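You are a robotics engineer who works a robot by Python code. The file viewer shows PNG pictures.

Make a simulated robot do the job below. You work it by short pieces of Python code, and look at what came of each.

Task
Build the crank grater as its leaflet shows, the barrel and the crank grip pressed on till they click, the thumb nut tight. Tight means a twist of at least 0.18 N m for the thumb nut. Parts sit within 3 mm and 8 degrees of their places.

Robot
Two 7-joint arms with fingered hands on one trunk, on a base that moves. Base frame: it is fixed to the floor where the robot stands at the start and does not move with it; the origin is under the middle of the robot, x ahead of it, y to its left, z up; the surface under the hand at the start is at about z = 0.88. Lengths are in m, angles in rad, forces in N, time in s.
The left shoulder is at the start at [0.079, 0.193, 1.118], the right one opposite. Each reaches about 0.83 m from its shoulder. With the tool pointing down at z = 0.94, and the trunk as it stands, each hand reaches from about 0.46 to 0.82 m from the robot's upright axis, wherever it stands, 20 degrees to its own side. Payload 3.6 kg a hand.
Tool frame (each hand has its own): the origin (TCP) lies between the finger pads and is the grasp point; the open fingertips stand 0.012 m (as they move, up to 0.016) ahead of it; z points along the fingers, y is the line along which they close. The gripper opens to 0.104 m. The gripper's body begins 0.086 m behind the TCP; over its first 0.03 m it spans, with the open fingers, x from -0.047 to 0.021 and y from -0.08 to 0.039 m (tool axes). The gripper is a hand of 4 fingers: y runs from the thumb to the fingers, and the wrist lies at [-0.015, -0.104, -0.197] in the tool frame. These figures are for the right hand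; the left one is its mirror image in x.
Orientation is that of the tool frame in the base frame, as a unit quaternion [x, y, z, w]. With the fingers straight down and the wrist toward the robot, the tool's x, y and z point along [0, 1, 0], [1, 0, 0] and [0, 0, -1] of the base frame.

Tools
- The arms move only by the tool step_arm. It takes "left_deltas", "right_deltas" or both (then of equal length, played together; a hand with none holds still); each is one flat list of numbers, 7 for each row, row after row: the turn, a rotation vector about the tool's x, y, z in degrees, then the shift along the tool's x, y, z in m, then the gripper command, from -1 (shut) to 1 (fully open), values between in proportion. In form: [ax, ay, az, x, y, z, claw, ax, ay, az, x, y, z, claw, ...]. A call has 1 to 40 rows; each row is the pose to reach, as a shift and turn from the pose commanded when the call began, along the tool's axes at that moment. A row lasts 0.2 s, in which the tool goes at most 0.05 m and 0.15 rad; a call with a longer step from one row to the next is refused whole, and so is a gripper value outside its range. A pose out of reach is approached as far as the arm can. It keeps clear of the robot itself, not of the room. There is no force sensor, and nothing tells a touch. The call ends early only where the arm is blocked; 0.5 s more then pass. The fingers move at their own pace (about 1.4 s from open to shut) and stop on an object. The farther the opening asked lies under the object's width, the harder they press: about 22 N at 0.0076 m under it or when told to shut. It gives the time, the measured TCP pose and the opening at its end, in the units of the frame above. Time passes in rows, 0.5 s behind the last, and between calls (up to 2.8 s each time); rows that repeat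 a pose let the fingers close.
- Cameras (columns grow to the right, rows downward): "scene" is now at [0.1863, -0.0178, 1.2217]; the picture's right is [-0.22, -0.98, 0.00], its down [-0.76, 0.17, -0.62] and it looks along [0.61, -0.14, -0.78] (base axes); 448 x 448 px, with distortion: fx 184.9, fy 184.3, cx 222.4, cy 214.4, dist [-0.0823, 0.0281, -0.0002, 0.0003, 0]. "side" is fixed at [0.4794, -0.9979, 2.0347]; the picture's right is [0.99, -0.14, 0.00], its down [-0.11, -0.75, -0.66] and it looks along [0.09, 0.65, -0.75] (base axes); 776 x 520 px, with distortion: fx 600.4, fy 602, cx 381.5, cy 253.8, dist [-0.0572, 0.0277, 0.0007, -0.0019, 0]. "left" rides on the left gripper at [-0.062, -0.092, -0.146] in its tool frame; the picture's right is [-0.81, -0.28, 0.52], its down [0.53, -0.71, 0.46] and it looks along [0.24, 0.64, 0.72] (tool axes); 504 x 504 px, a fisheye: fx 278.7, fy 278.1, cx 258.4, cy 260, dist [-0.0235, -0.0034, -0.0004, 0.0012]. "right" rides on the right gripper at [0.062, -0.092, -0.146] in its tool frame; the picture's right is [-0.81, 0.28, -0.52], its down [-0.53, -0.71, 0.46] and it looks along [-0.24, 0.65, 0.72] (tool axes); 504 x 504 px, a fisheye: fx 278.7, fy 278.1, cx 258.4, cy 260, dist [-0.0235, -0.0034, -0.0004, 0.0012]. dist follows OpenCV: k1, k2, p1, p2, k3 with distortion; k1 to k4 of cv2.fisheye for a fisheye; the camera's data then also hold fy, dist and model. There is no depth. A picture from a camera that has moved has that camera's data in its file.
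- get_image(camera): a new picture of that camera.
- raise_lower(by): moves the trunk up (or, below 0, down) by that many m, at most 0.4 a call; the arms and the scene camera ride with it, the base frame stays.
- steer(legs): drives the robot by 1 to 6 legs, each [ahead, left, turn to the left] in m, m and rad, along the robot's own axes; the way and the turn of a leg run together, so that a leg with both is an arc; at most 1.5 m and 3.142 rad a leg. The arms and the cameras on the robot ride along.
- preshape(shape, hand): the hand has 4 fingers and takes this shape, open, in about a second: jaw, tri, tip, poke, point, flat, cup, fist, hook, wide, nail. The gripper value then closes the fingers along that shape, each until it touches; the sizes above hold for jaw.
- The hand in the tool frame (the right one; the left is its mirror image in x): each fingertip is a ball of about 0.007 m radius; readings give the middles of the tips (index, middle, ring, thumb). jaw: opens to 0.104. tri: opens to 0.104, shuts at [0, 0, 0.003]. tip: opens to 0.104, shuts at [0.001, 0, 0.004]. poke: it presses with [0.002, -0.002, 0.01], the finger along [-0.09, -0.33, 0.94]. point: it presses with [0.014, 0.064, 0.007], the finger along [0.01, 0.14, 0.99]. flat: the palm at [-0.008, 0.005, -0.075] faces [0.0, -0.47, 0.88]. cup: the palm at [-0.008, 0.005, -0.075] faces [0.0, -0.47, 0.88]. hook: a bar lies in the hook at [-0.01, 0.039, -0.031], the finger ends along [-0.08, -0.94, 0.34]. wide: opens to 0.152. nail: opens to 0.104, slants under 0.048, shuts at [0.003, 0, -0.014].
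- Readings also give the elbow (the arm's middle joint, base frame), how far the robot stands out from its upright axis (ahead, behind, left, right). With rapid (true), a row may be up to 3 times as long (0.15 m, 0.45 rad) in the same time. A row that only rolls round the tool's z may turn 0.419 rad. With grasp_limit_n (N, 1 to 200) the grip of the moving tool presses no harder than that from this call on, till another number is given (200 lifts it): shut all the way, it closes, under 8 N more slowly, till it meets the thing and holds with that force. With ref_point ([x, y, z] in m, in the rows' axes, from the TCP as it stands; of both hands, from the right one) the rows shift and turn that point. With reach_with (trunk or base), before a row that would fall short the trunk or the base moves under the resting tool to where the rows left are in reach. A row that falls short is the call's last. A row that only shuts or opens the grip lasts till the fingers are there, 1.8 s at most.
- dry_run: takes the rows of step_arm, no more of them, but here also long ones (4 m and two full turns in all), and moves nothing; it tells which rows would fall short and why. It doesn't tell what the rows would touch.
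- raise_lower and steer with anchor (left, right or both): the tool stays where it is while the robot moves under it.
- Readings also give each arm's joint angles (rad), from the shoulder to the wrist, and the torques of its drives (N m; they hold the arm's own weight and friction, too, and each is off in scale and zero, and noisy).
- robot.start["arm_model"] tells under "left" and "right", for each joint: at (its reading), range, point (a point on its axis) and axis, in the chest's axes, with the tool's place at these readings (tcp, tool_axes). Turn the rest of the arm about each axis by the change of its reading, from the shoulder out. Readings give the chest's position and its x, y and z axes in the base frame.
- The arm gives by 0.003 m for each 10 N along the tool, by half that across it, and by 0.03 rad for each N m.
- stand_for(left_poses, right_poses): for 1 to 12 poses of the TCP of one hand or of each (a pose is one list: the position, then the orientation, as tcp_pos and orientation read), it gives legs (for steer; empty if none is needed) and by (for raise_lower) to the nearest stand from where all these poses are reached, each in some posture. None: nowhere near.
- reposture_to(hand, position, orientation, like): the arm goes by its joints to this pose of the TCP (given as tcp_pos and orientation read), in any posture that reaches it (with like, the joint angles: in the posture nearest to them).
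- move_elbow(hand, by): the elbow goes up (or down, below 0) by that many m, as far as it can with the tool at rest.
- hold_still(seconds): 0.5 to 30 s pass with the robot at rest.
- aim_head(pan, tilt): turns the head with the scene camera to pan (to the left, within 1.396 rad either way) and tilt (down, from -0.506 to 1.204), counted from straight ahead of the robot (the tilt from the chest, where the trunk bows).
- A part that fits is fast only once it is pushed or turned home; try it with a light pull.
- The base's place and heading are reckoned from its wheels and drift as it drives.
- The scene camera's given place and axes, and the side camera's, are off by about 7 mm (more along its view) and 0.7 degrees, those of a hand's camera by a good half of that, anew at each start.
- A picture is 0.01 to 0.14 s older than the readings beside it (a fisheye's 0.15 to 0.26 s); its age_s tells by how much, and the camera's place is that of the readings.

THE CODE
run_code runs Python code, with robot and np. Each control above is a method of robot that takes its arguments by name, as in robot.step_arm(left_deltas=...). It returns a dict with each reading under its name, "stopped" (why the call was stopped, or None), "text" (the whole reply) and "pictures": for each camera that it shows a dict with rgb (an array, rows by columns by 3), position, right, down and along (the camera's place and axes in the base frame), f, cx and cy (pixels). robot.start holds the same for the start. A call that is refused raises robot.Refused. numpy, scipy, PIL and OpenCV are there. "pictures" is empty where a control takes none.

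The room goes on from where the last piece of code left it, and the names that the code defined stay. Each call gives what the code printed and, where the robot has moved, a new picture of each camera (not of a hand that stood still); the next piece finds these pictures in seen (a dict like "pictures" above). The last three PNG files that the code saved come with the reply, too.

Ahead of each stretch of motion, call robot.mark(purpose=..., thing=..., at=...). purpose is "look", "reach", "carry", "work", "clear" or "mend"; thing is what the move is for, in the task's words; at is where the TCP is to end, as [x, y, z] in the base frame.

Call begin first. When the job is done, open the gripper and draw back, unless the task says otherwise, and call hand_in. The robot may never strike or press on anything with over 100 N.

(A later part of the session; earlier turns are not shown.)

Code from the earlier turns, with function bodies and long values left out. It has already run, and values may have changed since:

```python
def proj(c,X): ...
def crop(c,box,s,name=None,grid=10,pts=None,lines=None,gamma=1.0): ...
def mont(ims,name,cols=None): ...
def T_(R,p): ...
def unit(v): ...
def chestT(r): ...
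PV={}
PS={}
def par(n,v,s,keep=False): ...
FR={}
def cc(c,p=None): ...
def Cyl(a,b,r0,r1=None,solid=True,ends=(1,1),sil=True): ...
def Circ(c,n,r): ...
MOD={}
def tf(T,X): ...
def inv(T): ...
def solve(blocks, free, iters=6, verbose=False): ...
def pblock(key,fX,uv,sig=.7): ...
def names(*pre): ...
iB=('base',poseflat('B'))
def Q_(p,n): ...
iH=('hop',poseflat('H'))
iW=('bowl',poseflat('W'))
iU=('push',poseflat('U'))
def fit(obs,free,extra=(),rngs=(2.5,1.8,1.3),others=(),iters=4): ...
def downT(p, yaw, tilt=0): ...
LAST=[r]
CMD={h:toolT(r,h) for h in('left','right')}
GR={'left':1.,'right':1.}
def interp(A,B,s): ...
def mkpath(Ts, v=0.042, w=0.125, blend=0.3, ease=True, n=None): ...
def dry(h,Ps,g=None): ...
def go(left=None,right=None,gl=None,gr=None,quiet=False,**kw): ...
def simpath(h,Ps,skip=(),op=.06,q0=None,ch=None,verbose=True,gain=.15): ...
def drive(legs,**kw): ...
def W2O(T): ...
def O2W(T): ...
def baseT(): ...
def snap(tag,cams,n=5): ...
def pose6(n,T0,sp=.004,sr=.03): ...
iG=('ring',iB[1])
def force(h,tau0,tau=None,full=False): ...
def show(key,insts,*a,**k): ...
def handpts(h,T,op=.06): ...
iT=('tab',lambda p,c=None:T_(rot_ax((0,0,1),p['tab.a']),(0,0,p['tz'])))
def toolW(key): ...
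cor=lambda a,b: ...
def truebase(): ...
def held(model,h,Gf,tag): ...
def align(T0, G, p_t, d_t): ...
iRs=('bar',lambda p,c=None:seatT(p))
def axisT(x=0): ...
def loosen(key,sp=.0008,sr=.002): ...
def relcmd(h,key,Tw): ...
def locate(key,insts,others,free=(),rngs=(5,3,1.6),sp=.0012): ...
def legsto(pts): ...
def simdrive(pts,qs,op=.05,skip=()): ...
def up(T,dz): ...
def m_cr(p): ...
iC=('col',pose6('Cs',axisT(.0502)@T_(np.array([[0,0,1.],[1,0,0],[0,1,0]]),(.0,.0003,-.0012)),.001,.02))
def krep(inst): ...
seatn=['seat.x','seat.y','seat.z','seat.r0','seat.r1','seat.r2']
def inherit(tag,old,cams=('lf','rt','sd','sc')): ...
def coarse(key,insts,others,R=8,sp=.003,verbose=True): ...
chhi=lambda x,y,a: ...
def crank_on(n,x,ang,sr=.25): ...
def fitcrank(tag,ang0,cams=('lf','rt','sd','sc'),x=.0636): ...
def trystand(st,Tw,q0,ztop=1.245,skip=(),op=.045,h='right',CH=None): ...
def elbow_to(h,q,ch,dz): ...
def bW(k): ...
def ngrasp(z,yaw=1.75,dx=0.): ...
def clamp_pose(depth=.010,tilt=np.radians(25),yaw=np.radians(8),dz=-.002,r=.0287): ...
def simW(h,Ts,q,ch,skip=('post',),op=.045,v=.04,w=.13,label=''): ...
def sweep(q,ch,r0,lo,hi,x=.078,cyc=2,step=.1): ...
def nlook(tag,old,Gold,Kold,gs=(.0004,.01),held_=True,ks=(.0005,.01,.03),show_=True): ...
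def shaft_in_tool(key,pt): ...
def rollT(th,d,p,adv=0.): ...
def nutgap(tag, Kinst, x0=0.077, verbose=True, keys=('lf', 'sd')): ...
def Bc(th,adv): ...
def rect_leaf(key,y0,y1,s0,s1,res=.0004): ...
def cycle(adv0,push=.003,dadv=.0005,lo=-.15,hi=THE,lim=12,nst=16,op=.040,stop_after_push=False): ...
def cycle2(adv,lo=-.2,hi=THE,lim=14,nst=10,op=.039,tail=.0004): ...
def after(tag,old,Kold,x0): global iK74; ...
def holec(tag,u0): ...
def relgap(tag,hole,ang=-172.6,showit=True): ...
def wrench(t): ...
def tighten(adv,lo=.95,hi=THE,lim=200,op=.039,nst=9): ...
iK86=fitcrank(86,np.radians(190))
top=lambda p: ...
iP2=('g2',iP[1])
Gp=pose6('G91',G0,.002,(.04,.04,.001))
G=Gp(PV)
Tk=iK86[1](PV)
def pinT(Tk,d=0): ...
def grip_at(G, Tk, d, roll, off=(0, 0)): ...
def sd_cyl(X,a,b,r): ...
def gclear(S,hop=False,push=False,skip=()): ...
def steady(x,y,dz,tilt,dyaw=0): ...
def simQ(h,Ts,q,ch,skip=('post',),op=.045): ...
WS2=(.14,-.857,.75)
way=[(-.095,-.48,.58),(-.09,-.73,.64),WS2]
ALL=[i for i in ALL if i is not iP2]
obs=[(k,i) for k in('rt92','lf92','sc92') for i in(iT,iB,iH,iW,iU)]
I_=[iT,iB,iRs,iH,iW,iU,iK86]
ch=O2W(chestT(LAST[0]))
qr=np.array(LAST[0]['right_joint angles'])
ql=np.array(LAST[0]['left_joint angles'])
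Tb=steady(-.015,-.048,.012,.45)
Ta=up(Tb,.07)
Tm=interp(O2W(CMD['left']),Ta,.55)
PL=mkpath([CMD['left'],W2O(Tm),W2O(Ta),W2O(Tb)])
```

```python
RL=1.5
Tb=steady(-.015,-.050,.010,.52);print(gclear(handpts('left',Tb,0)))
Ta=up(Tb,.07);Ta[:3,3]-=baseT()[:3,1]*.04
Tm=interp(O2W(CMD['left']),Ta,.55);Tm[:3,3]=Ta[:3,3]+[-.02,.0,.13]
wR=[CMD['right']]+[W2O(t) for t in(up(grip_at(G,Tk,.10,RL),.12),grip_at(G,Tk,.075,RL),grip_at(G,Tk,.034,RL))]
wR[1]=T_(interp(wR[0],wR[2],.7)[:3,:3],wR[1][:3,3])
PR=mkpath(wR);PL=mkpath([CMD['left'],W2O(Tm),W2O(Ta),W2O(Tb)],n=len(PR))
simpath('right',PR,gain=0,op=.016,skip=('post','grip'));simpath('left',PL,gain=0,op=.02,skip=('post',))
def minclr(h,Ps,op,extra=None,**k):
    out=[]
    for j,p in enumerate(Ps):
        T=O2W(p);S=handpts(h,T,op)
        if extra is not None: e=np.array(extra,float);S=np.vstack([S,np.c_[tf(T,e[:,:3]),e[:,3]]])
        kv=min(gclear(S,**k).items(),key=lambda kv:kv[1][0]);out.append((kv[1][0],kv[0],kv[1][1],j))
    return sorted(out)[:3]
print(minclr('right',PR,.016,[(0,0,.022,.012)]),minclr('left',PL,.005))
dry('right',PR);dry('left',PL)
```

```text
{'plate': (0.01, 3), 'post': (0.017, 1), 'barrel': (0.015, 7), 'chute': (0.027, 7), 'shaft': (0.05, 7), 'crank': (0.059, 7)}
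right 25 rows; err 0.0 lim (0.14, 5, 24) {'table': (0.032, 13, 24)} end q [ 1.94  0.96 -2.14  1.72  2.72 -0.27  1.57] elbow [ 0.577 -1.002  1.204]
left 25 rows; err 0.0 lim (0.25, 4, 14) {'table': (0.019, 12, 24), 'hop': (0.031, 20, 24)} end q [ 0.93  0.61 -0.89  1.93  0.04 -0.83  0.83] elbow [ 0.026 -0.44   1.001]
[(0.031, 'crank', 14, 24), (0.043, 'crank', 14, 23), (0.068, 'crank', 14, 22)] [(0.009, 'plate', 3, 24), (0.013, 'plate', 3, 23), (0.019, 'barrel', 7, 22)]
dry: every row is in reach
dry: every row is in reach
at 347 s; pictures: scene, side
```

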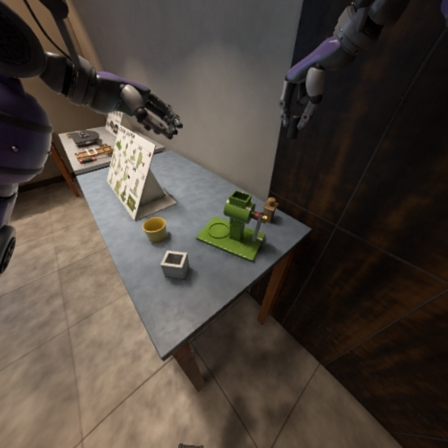

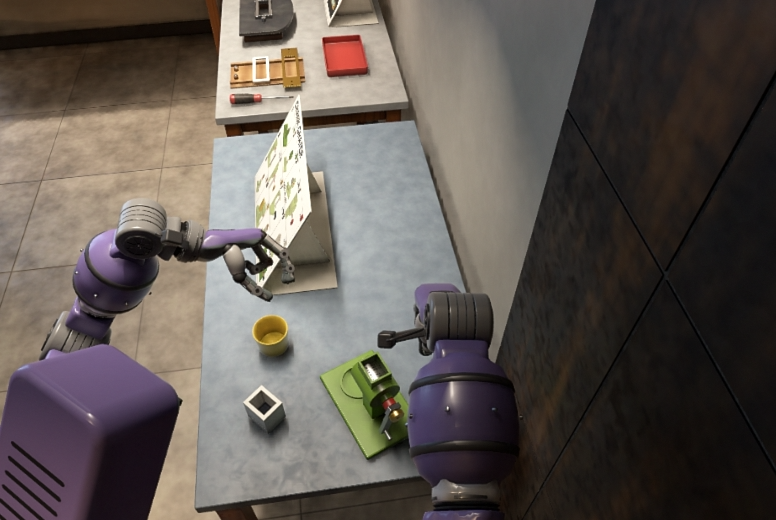

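```python
robot.mark(purpose='carry',thing='crank grip',at=[float(v) for v in O2W(PR[-1])[:3,3].round(3)])
n=len(PL);gl=list(np.linspace(GR['left'],-1,10))+[-1]*(n-10)
m=go(left=PL,right=PR,gl=gl)
snap(93,['left','right','scene','side'],n=7)
```

```text
left t 352.2 pos [0.4937, -0.4394, 0.9178] off(tool,mm) [-3.1  1.3 -0. ] deg [-0.09  0.13  0.14] w 0.0002 q [0.927, 0.599, -0.887, 1.936, 0.037, -0.833, 0.817] elb [0.0282, -0.4429, 0.9989] chest [0.1301, -0.8188, 1.2306]
right t 352.2 pos [0.577, -0.5703, 0.9448] off(tool,mm) [-0.3 -1.6 -0.3] deg [ 0.19 -0.25  0.14] w 0.0155 q [1.838, 0.995, -1.979, 1.724, 2.443, -0.316, 1.801] elb [0.573, -1.0132, 1.1875] chest [0.1301, -0.8188, 1.2306]
at 352 s; pictures: scene, right, left, side
```

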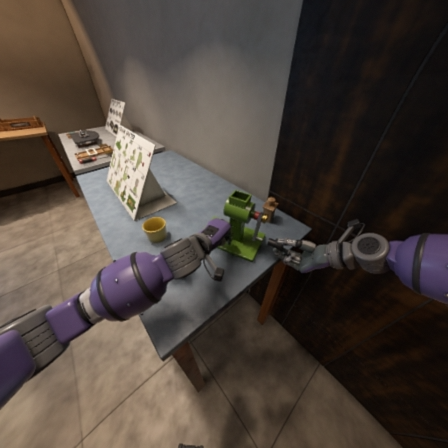

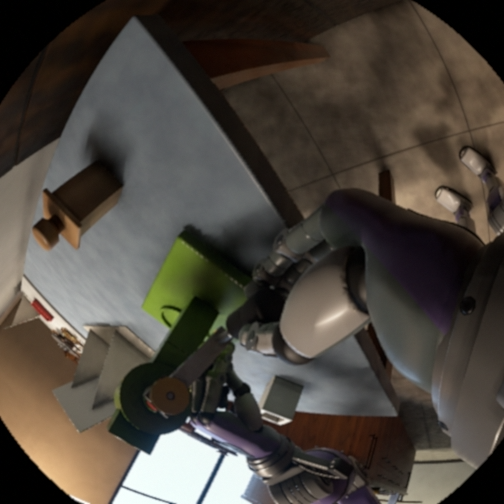

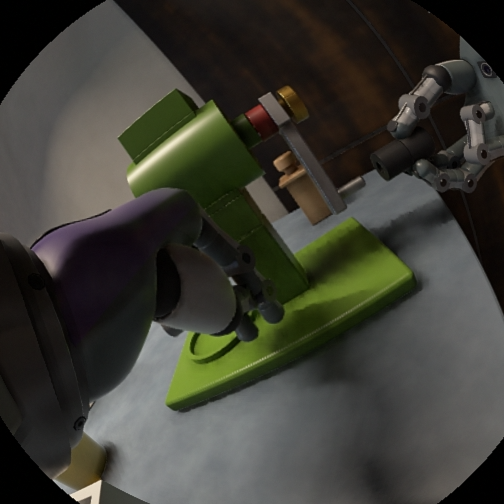

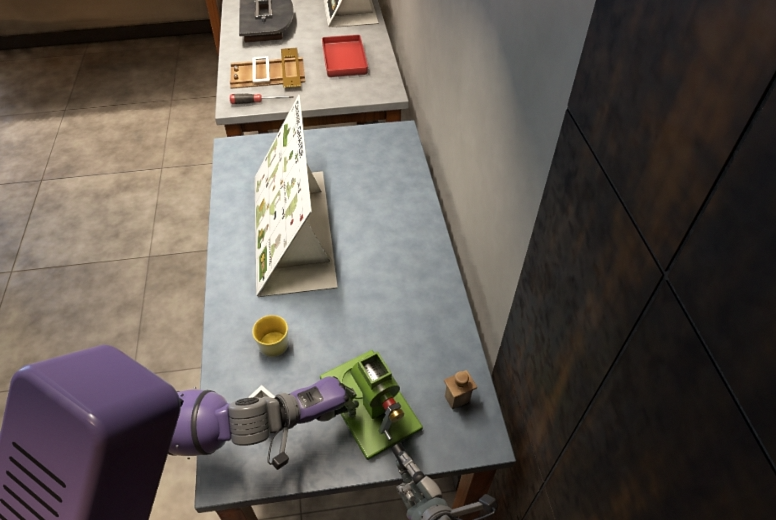

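```python
inherit(93,92,('sc',));inherit(93,86,('sd',))
RMASK=FR['rt91']['mask']
def prel(Tg,Tk):
    Tp=pinT(Tk,PV['cr.ph']-PV['cr.h']);A=axisT();z=Tp[:3,2];n_=unit(A[:3,1]-z*(A[:3,1]@z));u_=np.cross(z,n_);R=np.array([z,n_,u_]).T
    return (R.T@(Tg[:3,3]-Tp[:3,3])*1e3).round(2),np.degrees(R.T@Tg[:3,2])[1:].round(2)
iKk=('cr',pose6('Ko93',iK86[1](PV),.0006,(.012,.012,.04)));G93=pose6('G93',Gp(PV),.0007,(.012,.012,.001));iPh=held('g2','right',G93,93)
o=[iRs,iB,iG,iC,iKk,iU,iPh]
FR['rt93']['mask']=FR['rt93']['mask'][:1]+RMASK
coarse('lf93',[iRs],o);locate('lf93',[iRs,iB,iG,iT,iU,iC],o,rngs=(2,1.5),sp=.003)
locate('rt93',[iB,iT,iU,iRs],o,rngs=(4,3,2,1.5),sp=.003)
print(prel(iPh[1](PV),iKk[1](PV)))
mont([show('lf93',[iRs,iB,iC,iKk,iPh,iU,iG],(100,70,460,420),2.6,others=o,gamma=.6),show('rt93',[iRs,iB,iC,iKk,iPh,iU,iT],(20,150,320,460),3,others=o,gamma=.55)],'m93.png',2)
```

```text
lf93 coarse [ 0.082 -0.5   -0.5  ]
(array([16.17,  0.23, -0.46]), array([ 0.23, -0.06]))
at 352 s; pictures: m93.png
```

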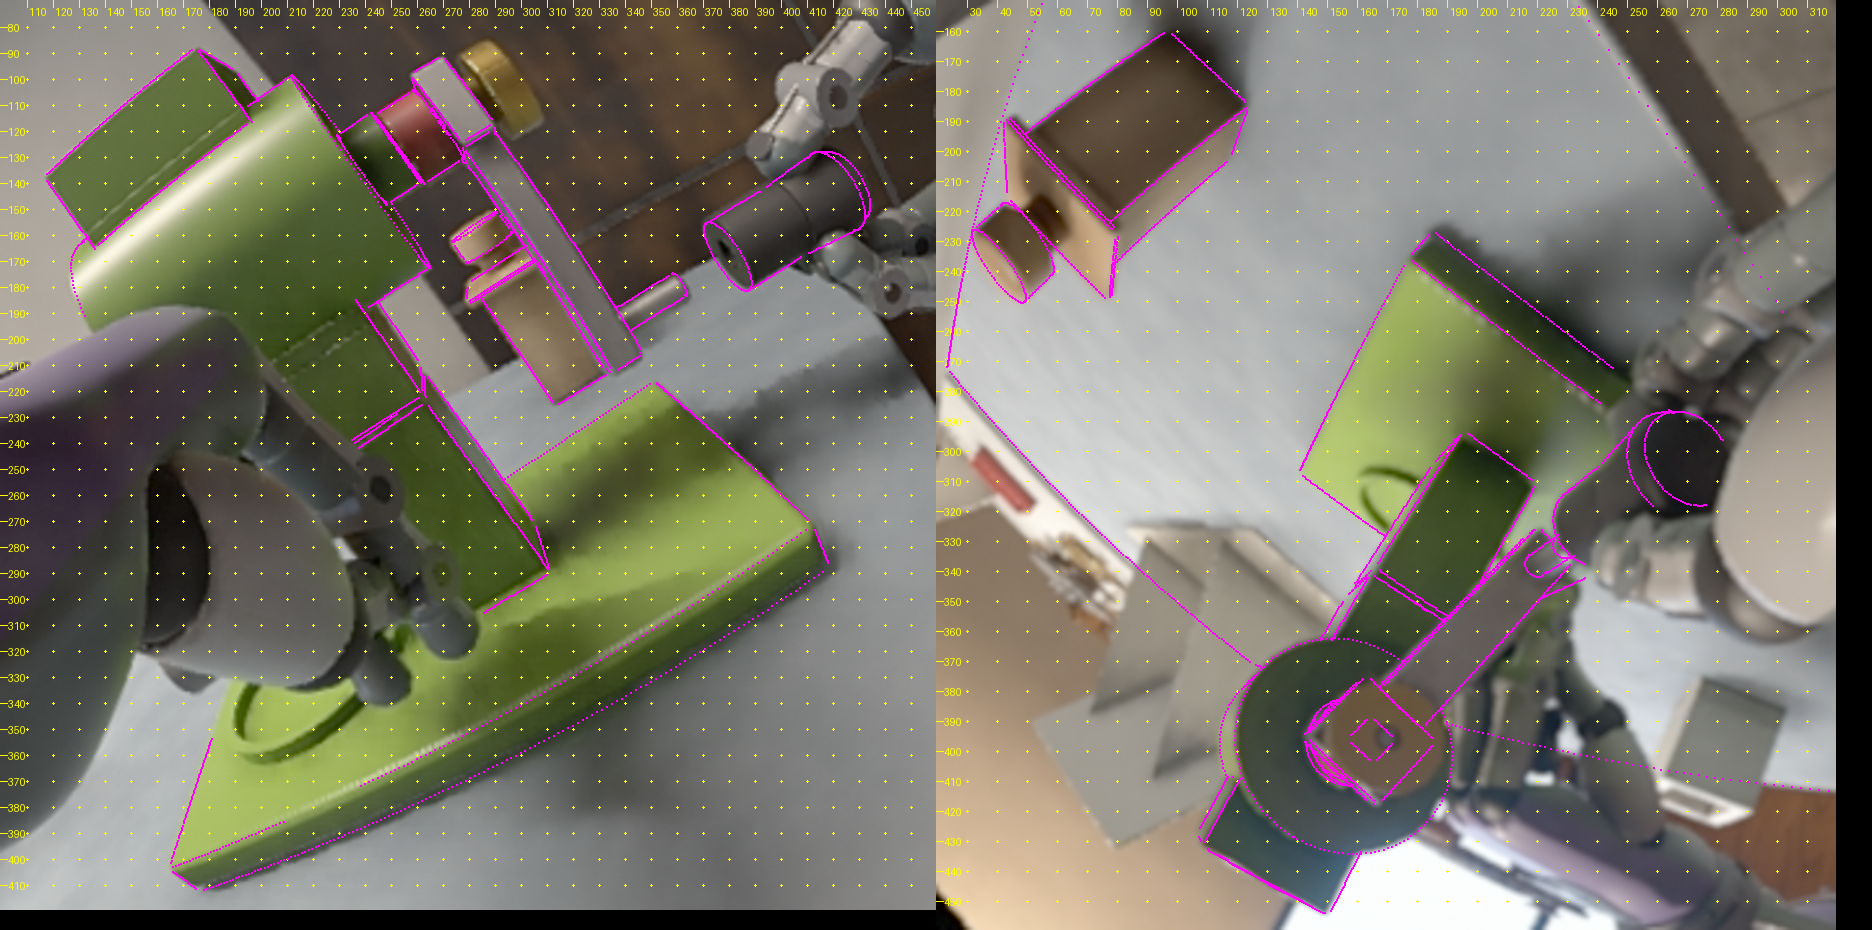

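```python
par('g2.ri',.0038,.0006)
MOD['g2']=lambda p:(lambda q:[Cyl((0,0,0),(0,0,q('h0')),q('r'),ends=(1,0)),Cyl((0,0,q('h0')),(0,0,q('h1')),q('r'),q('r1'),ends=(0,1)),Cyl((0,0,q('h1')),(0,0,q('h')),q('r1'),q('r2'),ends=(0,1)),Circ((0,0,-1e-5),(0,0,-1),q('ri'))])(Q_(p,'g2'))
def gfit(tag,iKk,iPh,gname,extra=(),rngs=(2.2,1.6,1.3),show_=True,base=False):
    iNn=('nut',lambda p,c=None:iKk[1](p)@T_(np.eye(3),(0,0,.0096)));o=[iRs,iB,iG,iC,iKk,iU,iPh,iNn];obs=[];fr=[]
    for c in('lf','rt','sd','sc'):
        k=c+str(tag);loosen(k,.0025 if c in('lf','rt') else .0007,.0025 if c in('lf','rt') else .0008);fr+=names(k);obs+=[(k,i) for i in(iRs,iB,iKk,iPh,iU,iT)]+([(k,iC),(k,iG)] if c=='lf' else [])
    for n in seatn: PS[n]=(PV[n],.0003 if n[5]!='r' else .005)
    sg,M=fit(obs,fr+seatn+names(gname)+names(f'Ko{tag}')+list(extra),rngs=rngs,others=o)
    print('grip-pin',prel(iPh[1](PV),iKk[1](PV)),'crank',krep(iKk),'seat',[round(PV[n],4) for n in seatn])
    if show_:
        ims=[];X=pinT(iKk[1](PV),.022)[None,:3,3]
        for k,rr,s in((f'lf{tag}',52,6.5),(f'rt{tag}',34,10),(f'sd{tag}',21,16)):
            u=proj(cc(k),X)[0];bx=(u[0]-rr,u[1]-rr,u[0]+rr,u[1]+rr);ims.append((show(k,[iPh,iKk],bx,s,others=o,gamma=.55),crop(FR[k],bx,s,gamma=.55)))
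        mont([i[0] for i in ims]+[i[1] for i in ims],f'm{tag}.png',3)
    return o
for n in('cr.pl','cr.ph','cr.pr'): PS[n]=(PV[n],.0005)
for n in names('g2'): PS[n]=(PV[n],.0004)
o=gfit(93,iKk,iPh,'G93',extra=['cr.pl','cr.ph','cr.pr','g2.ri','g2.r'])
print({n:round(PV[n],4) for n in['cr.pl','cr.ph','cr.pr','g2.ri','g2.r']},G93(PV)[:3,3].round(4),np.degrees(G93(PV)[:2,2]).round(2))
```

```text
grip-pin (array([17.2 ,  1.25,  1.63]), array([0.68, 0.74])) crank ('hole', array([63.67, -0.35, -0.78]), 'tilt', array([ 0.99, -0.12]), 'ang', np.float64(-165.4)) seat [np.float64(-0.0003), np.float64(0.0), np.float64(0.0793), np.float64(0.0161), np.float64(0.0415), np.float64(-0.0017)]
{'cr.pl': np.float64(0.0705), 'cr.ph': np.float64(0.0287), 'cr.pr': np.float64(0.0035), 'g2.ri': np.float64(0.0038), 'g2.r': np.float64(0.0108)} [-0.0021 -0.0015  0.0317] [1.68 1.48]
at 352 s; pictures: none, as the robot has not moved
```

View /workdir/runs/start0/m93.png

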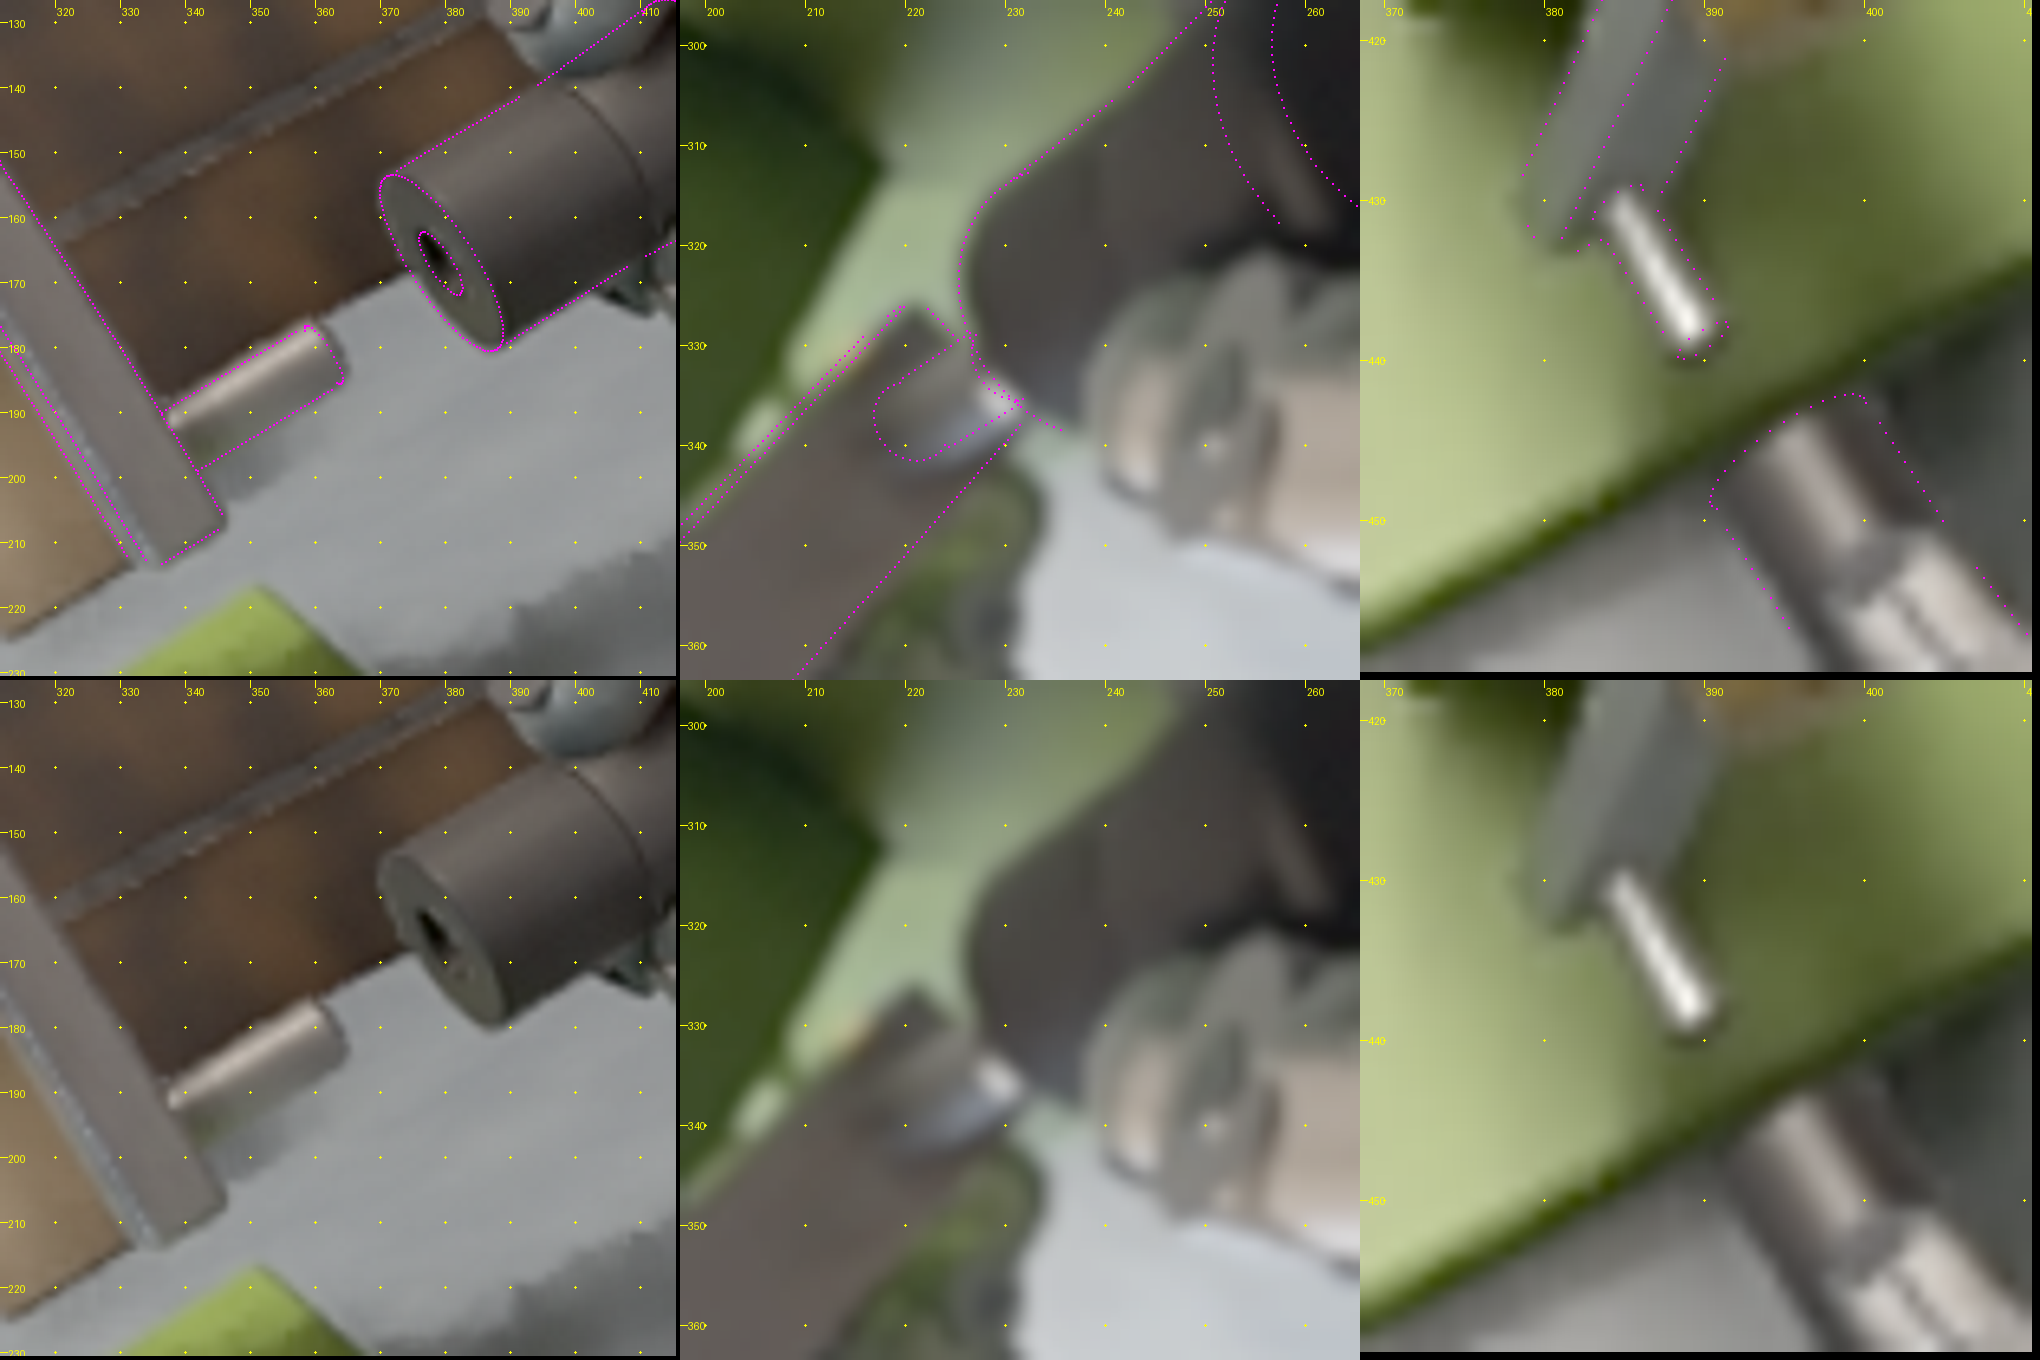

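```python
par('cr.pr',.004,.0002);par('g2.ri',.0044,.0003)
o=gfit(93,iKk,iPh,'G93',extra=['cr.pl','cr.ph','cr.pr','g2.r'],rngs=(1.6,1.3),show_=False)
print({n:round(PV[n],4) for n in['cr.pl','cr.ph','cr.pr','g2.ri','g2.r']},G93(PV)[:3,3].round(4),np.degrees(G93(PV)[:2,2]).round(2))
print('left tips in base',(tf(inv(baseT())@toolW('lf93'),np.array(LAST[0]['left_fingertips']))*1e3).round(1),LAST[0]['left_fingertips'])
print('by readings',(tf(inv(baseT())@O2W(FR['lf93']['tool']['left']),np.array(LAST[0]['left_fingertips']))*1e3).round(1))
X=pinT(iKk[1](PV),.018)[None,:3,3];ims=[]
for k,rr,s in(('lf93',26,16),('rt93',16,26)):
    u=proj(cc(k),X)[0];bx=(u[0]-rr,u[1]-rr,u[0]+rr,u[1]+rr);g=FR[k]['rgb'][int(bx[1]):int(bx[3]),int(bx[0]):int(bx[2])]
    ims.append(show(k,[iPh,iKk],bx,s,others=o,gamma=.5))
mont(ims,'z93.png',2)
```

```text
grip-pin (array([17.39,  1.71,  1.58]), array([0.67, 0.93])) crank ('hole', array([63.68, -0.5 , -0.72]), 'tilt', array([ 1.02, -0.12]), 'ang', np.float64(-165.3)) seat [np.float64(-0.0003), np.float64(-0.0001), np.float64(0.0792), np.float64(0.013), np.float64(0.0421), np.float64(-0.0016)]
{'cr.pl': np.float64(0.0705), 'cr.ph': np.float64(0.0286), 'cr.pr': np.float64(0.0038), 'g2.ri': 0.0044, 'g2.r': np.float64(0.0108)} [-0.0021 -0.0015  0.0317] [1.71 1.33]
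left tips in base [[ -4.6 -49.3  34.3]
 [-23.3 -56.7  36. ]
 [-38.7 -86.3  92.1]
 [-12.5 -37.8  50.7]] [[-0.0093, -0.0018, 0.0024], [0.0094, -0.0075, -0.0026], [0.0251, -0.0052, -0.066], [-0.0013, 0.0163, -0.006]]
by readings [[ -4.7 -49.4  35.7]
 [-23.3 -56.8  37.3]
 [-38.6 -86.4  93.6]
 [-12.6 -37.9  52. ]]
at 352 s; pictures: z93.png
```

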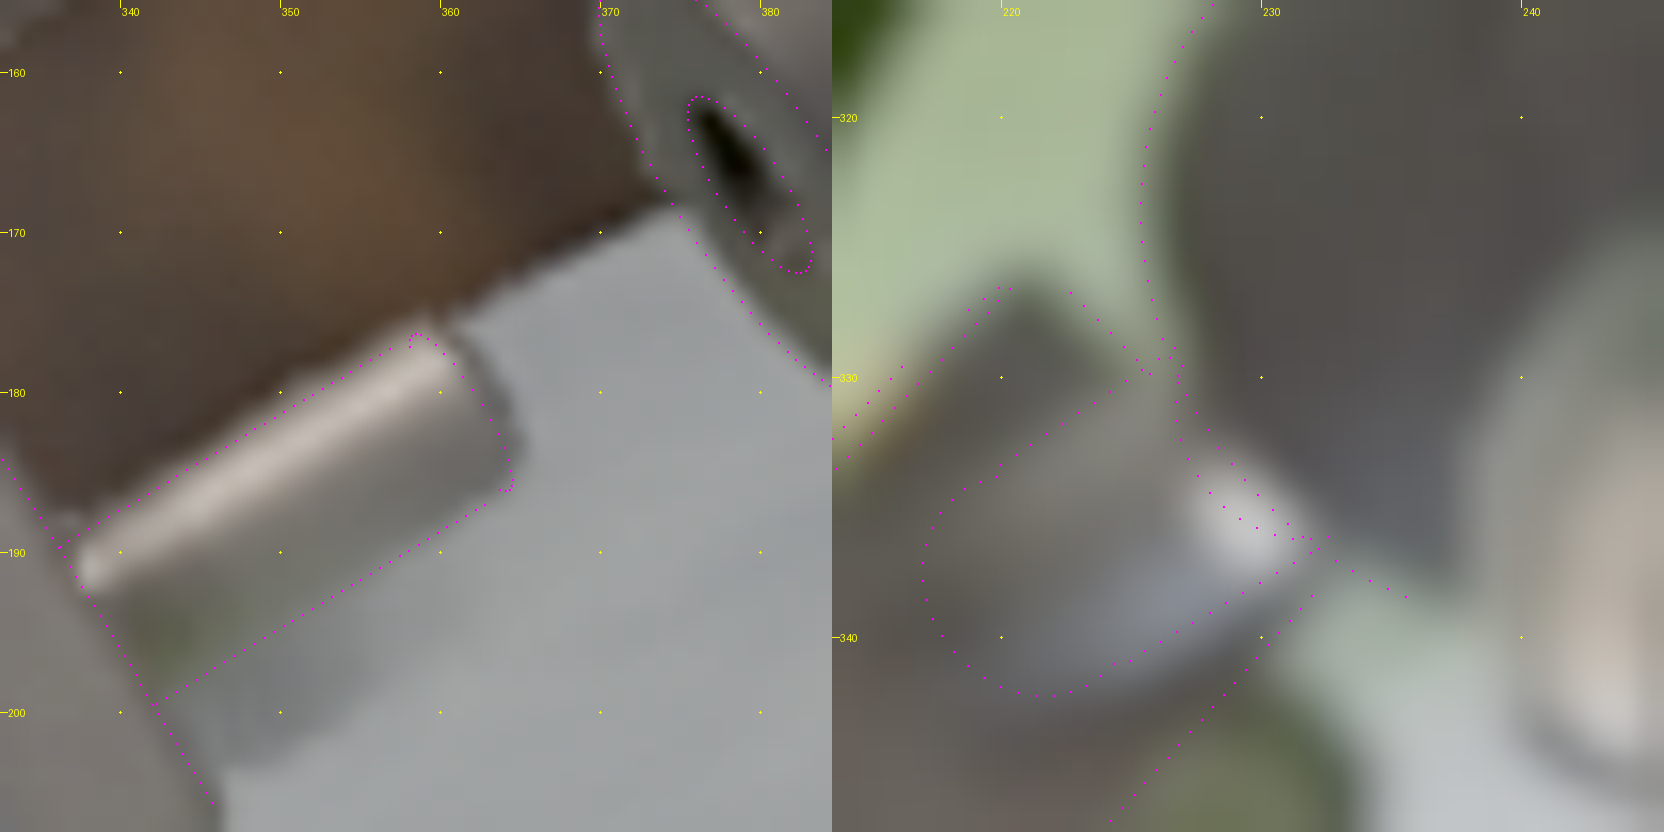

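```python
robot.mark(purpose='work',thing='crank grip',at=[.577,-.542,.945])
tauL0=np.mean([robot.get_image(camera='left')['left_joint torques'] if 'left_joint torques' in robot.get_image(camera='left') else LAST[0]['left_joint torques'] for _ in range(1)],axis=0)
Tk=iKk[1](PV);PLEN=PV['cr.ph']-PV['cr.h']
def gtarget(tag,Gf,Tk,d,off=(0,0)):
    Tp=pinT(Tk,d);A=axisT();p=Tp[:3,3]+A[:3,1]*off[0]+A[:3,2]*off[1]
    return relcmd('right',f'rt{tag}',align(toolW(f'rt{tag}'),Gf(PV),p,Tp[:3,2]))
TR=gtarget(93,G93,Tk,PLEN+.0035)
Bo=W2O(baseT());TL1=CMD['left'].copy();TL1[:3,3]+=Bo[:3,1]*.003;TL=up(TL1,-.0175)
PR=mkpath([CMD['right'],TR],n=5);PL=[up(TL1,-.005),up(TL1,-.010),up(TL1,-.0135),up(TL1,-.016),TL]
m=go(left=PL+[TL],right=PR+[TR])
print(force('left',tauL0),m['left_fingertips'])
snap(94,['left','right','scene','side'],n=7);inherit(94,93)
```

```text
left t 354.0 pos [0.4956, -0.4391, 0.905] off(tool,mm) [-3.5  2.6 -4.6] deg [-0.35  0.19  0.06] w 0.0002 q [0.908, 0.583, -0.885, 1.895, 0.009, -0.792, 0.82] elb [0.025, -0.4503, 0.9952] chest [0.1284, -0.8184, 1.2321]
right t 354.0 pos [0.5696, -0.5575, 0.9431] off(tool,mm) [-0.7 -1.4  0.3] deg [0.09 0.04 0.11] w 0.0155 q [1.831, 0.963, -1.984, 1.731, 2.438, -0.264, 1.826] elb [0.5745, -1.0045, 1.185] chest [0.1284, -0.8184, 1.2321]
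[ 2.17  0.43 -7.81  0.03 -0.01 -0.05] [[-0.0091, 0.0014, 0.0029], [0.0101, -0.0083, -0.0045], [0.0249, -0.0056, -0.063], [-0.0013, 0.0163, -0.006]]
at 354 s; pictures: scene, right, left, side
```

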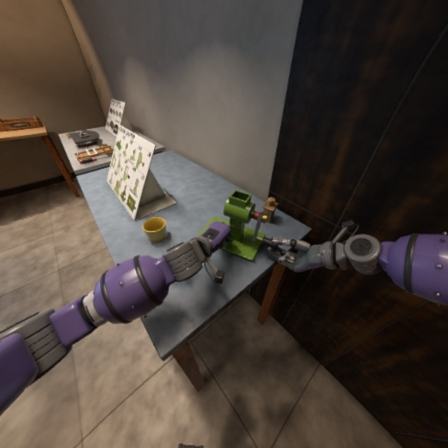

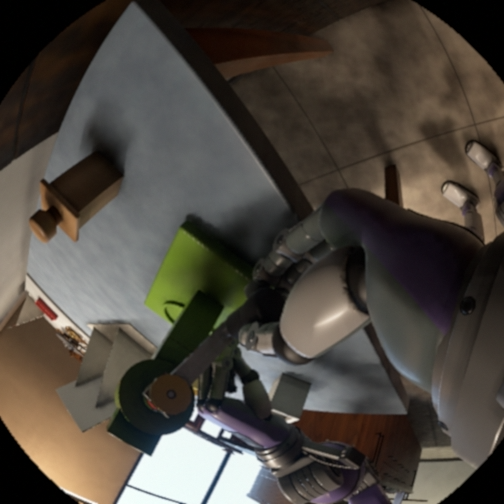

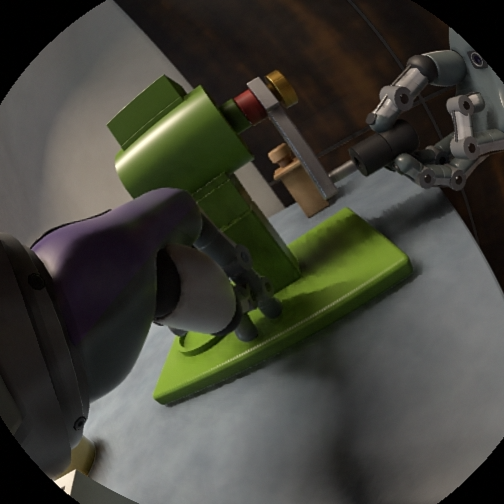

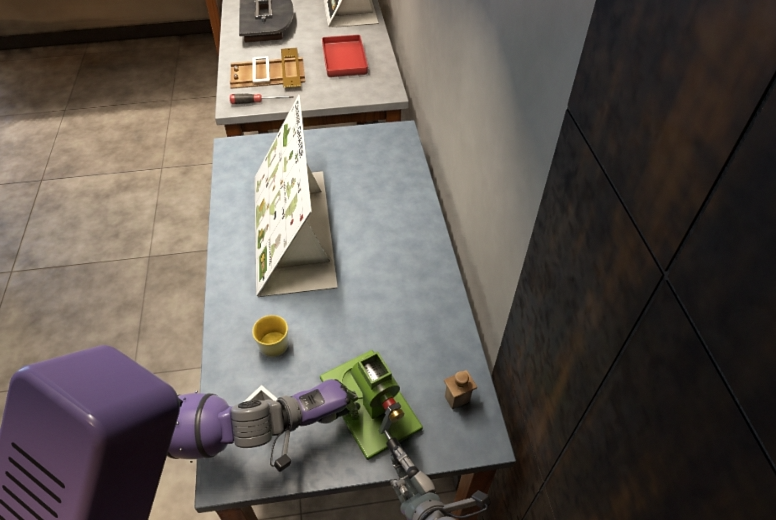

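```python
def glook(tag,old,Gold,Kold,gs=(.0004,.008),ks=(.0004,.008,.02),snap_=True,free=None,show_=True):
    if snap_: snap(tag,['left','right','scene','side'],n=7)
    inherit(tag,old)
    iKk=('cr',pose6(f'Ko{tag}',Kold[1](PV),ks[0],(ks[1],ks[1],ks[2])))
    if free is None: Gf=pose6(f'G{tag}',Gold(PV),gs[0],(gs[1],gs[1],.001));iPh=held('g2','right',Gf,tag);FR[f'rt{tag}']['mask']=FR[f'rt{tag}']['mask'][:1]+RMASK
    else: Gf=pose6(f'G{tag}',free,gs[0],(gs[1],gs[1],.001));iPh=('g2',Gf)
    o=[iRs,iB,iG,iC,iKk,iU,iPh]
    coarse(f'lf{tag}',[iRs],o,verbose=False);locate(f'lf{tag}',[iRs,iB,iG,iT,iU,iC],o,rngs=(2,1.5),sp=.003);locate(f'rt{tag}',[iB,iT,iU,iRs],o,rngs=(4,3,2,1.5),sp=.003)
    o=gfit(tag,iKk,iPh,f'G{tag}',show_=show_)
    if free is None: print(' G',Gf(PV)[:3,3].round(4),np.degrees(Gf(PV)[:2,2]).round(2))
    return Gf,iKk,iPh,o
G94,iK94,iP94,o=glook(94,93,G93,iKk,snap_=False)
```

```text
grip-pin (array([ 3.37, -1.56, -0.15]), array([-0.12, -0.19])) crank ('hole', array([63.31, -0.57, -0.12]), 'tilt', array([0.72, 0.22]), 'ang', np.float64(-166.2)) seat [np.float64(-0.0004), np.float64(-0.0001), np.float64(0.0793), np.float64(0.0101), np.float64(0.0455), np.float64(0.0003)]
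 G [-0.002  -0.0014  0.0316] [1.62 1.35]
at 354 s; pictures: none, as the robot has not moved
```

View /workdir/runs/start0/m94.png

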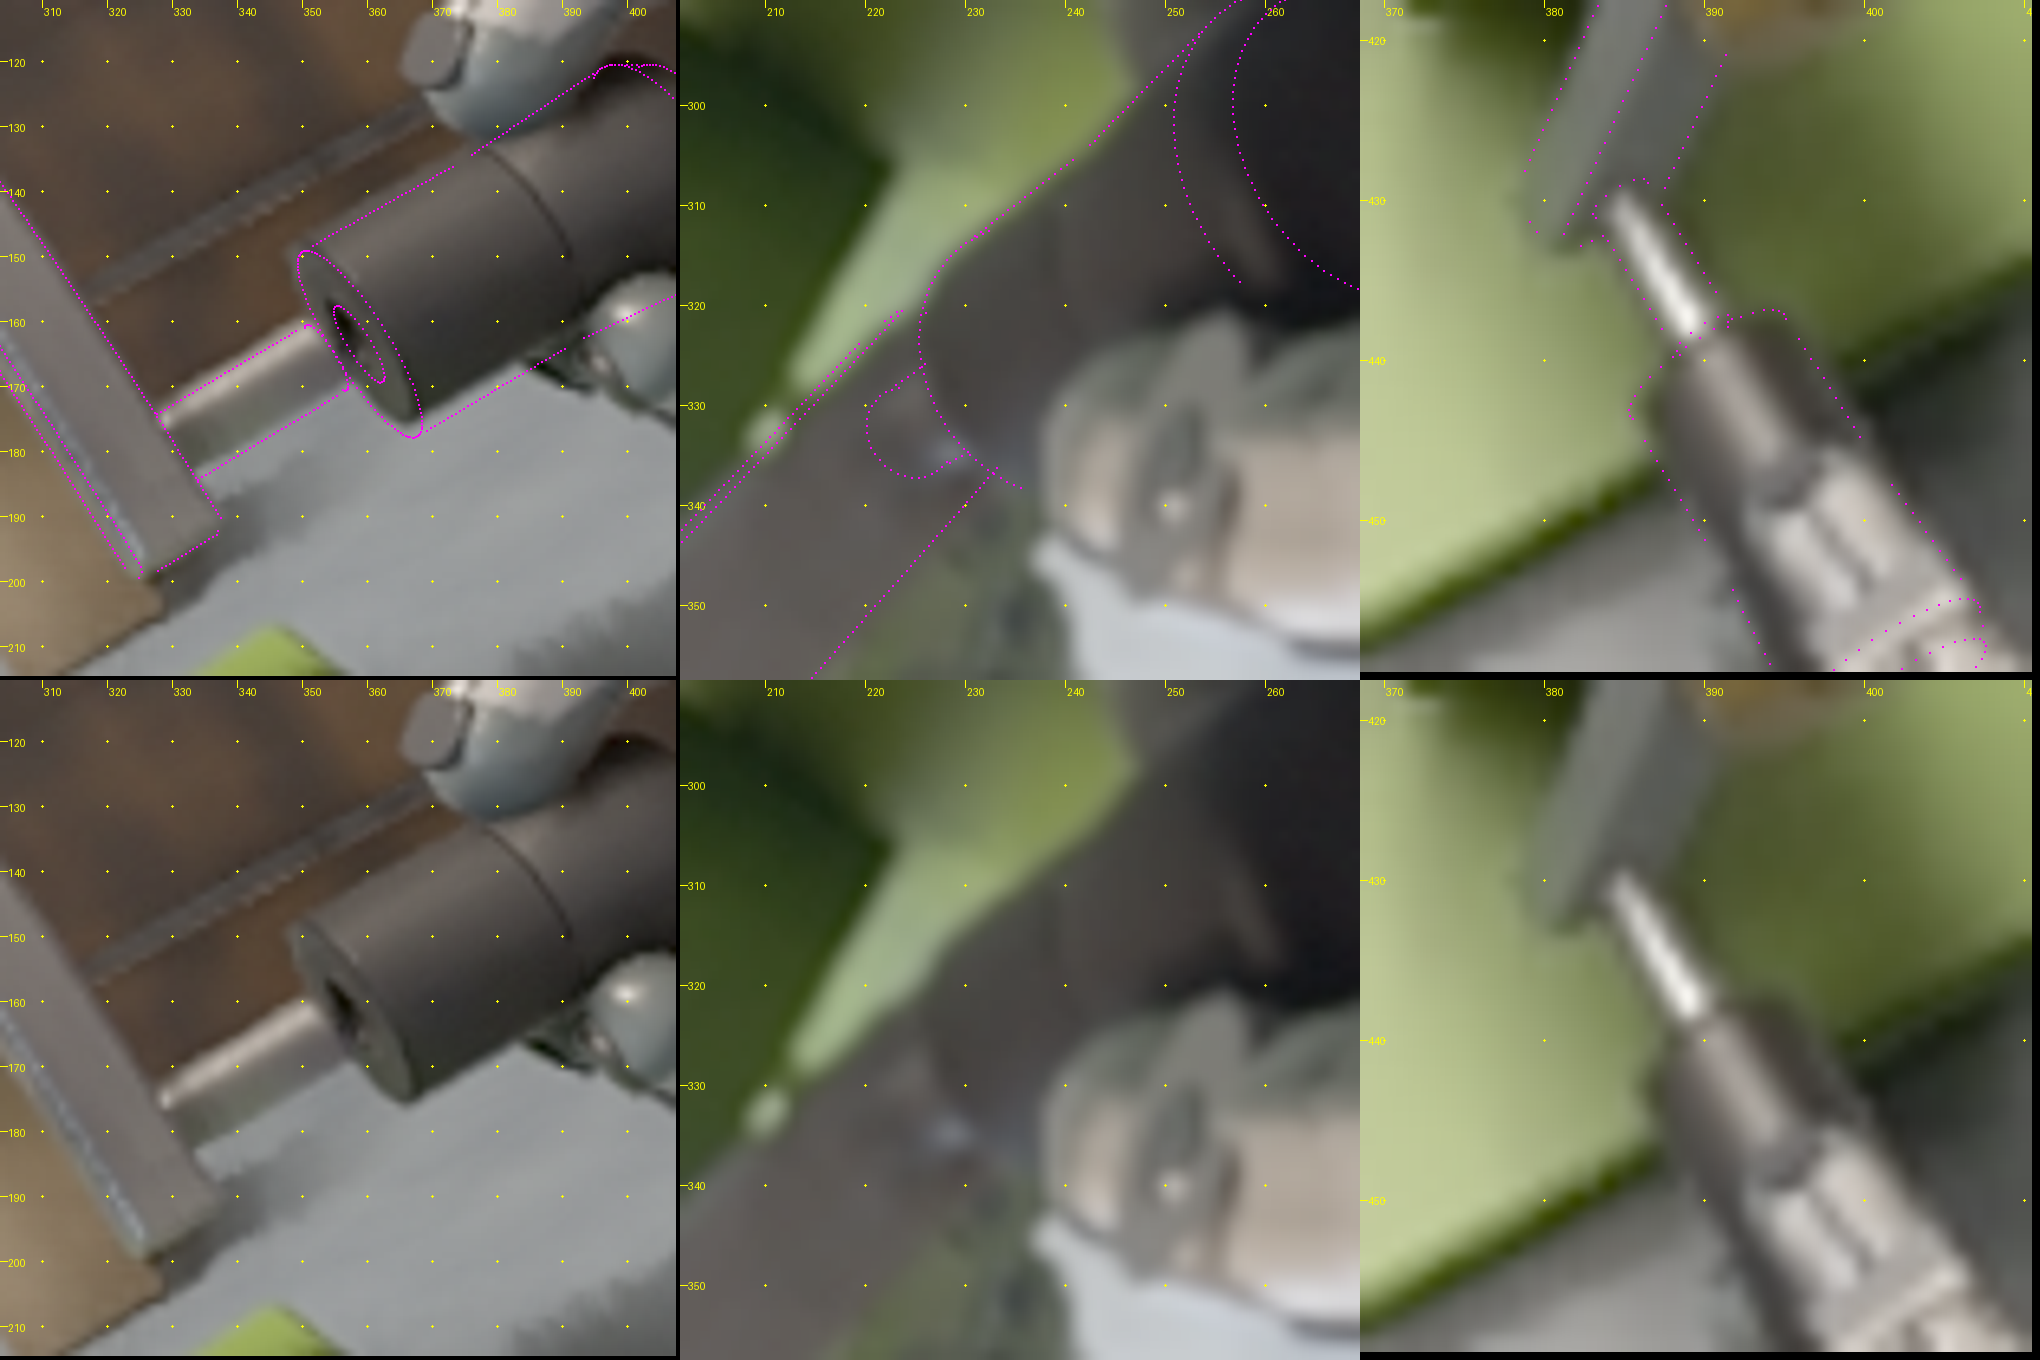

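```python
def localfit(tag,iK,Tg0,cams=('lf','rt','sd','sc'),sp=.002,sr=.012,show_=True,rngs=(2.5,2,1.5,1.2)):
    Tk=iK[1](PV);iKf=('cr',lambda p,c=None:Tk);iPf=('g2',pose6(f'Pl{tag}',Tg0,sp,(sr,sr,.001)));o=[iRs,iB,iKf,iPf];keys=[c+str(tag) for c in cams]
    keep={n:(PV[n],PS[n]) for k in keys for n in names(k)};fr=[]
    for k in keys:
        for i in range(3): PS[f'{k}.t{i}']=(PV[f'{k}.t{i}'],.0012 if k[:2] in('lf','rt') else .002);fr.append(f'{k}.t{i}')
    sg,M=fit([(k,i) for k in keys for i in(iKf,iPf)],fr+names(f'Pl{tag}'),rngs=rngs,others=o)
    print('local grip-pin',prel(iPf[1](PV),Tk),[round(sg[f'Pl{tag}.t{i}']*1e3,2) for i in range(3)])
    if show_:
        ims=[];X=pinT(Tk,.022)[None,:3,3]
        for k,rr,s in((f'lf{tag}',42,8),(f'rt{tag}',28,12),(f'sd{tag}',17,20)):
            u=proj(cc(k),X)[0];bx=(u[0]-rr,u[1]-rr,u[0]+rr,u[1]+rr);ims.append(show(k,[iPf,iKf],bx,s,others=o,gamma=.5))
        mont(ims,f'z{tag}.png',3)
    for n,(v,s) in keep.items(): PV[n]=v;PS[n]=s
    return iPf[1](PV)
T0=iP94[1](PV).copy();A=axisT()
for off in((0,0,0),(-.001,.0015,.001)):
    T1=T0.copy();T1[:3,3]+=A[:3,:3]@np.array(off);Tg=localfit(94,iK94,T1)
```

```text
local grip-pin (array([ 3.45, -1.18,  0.55]), array([-0.24, -0.03])) [np.float64(0.29), np.float64(0.26), np.float64(0.21)]
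local grip-pin (array([ 3.44, -1.13,  0.55]), array([-0.29, -0.01])) [np.float64(0.29), np.float64(0.26), np.float64(0.21)]
at 354 s; pictures: none, as the robot has not moved
```

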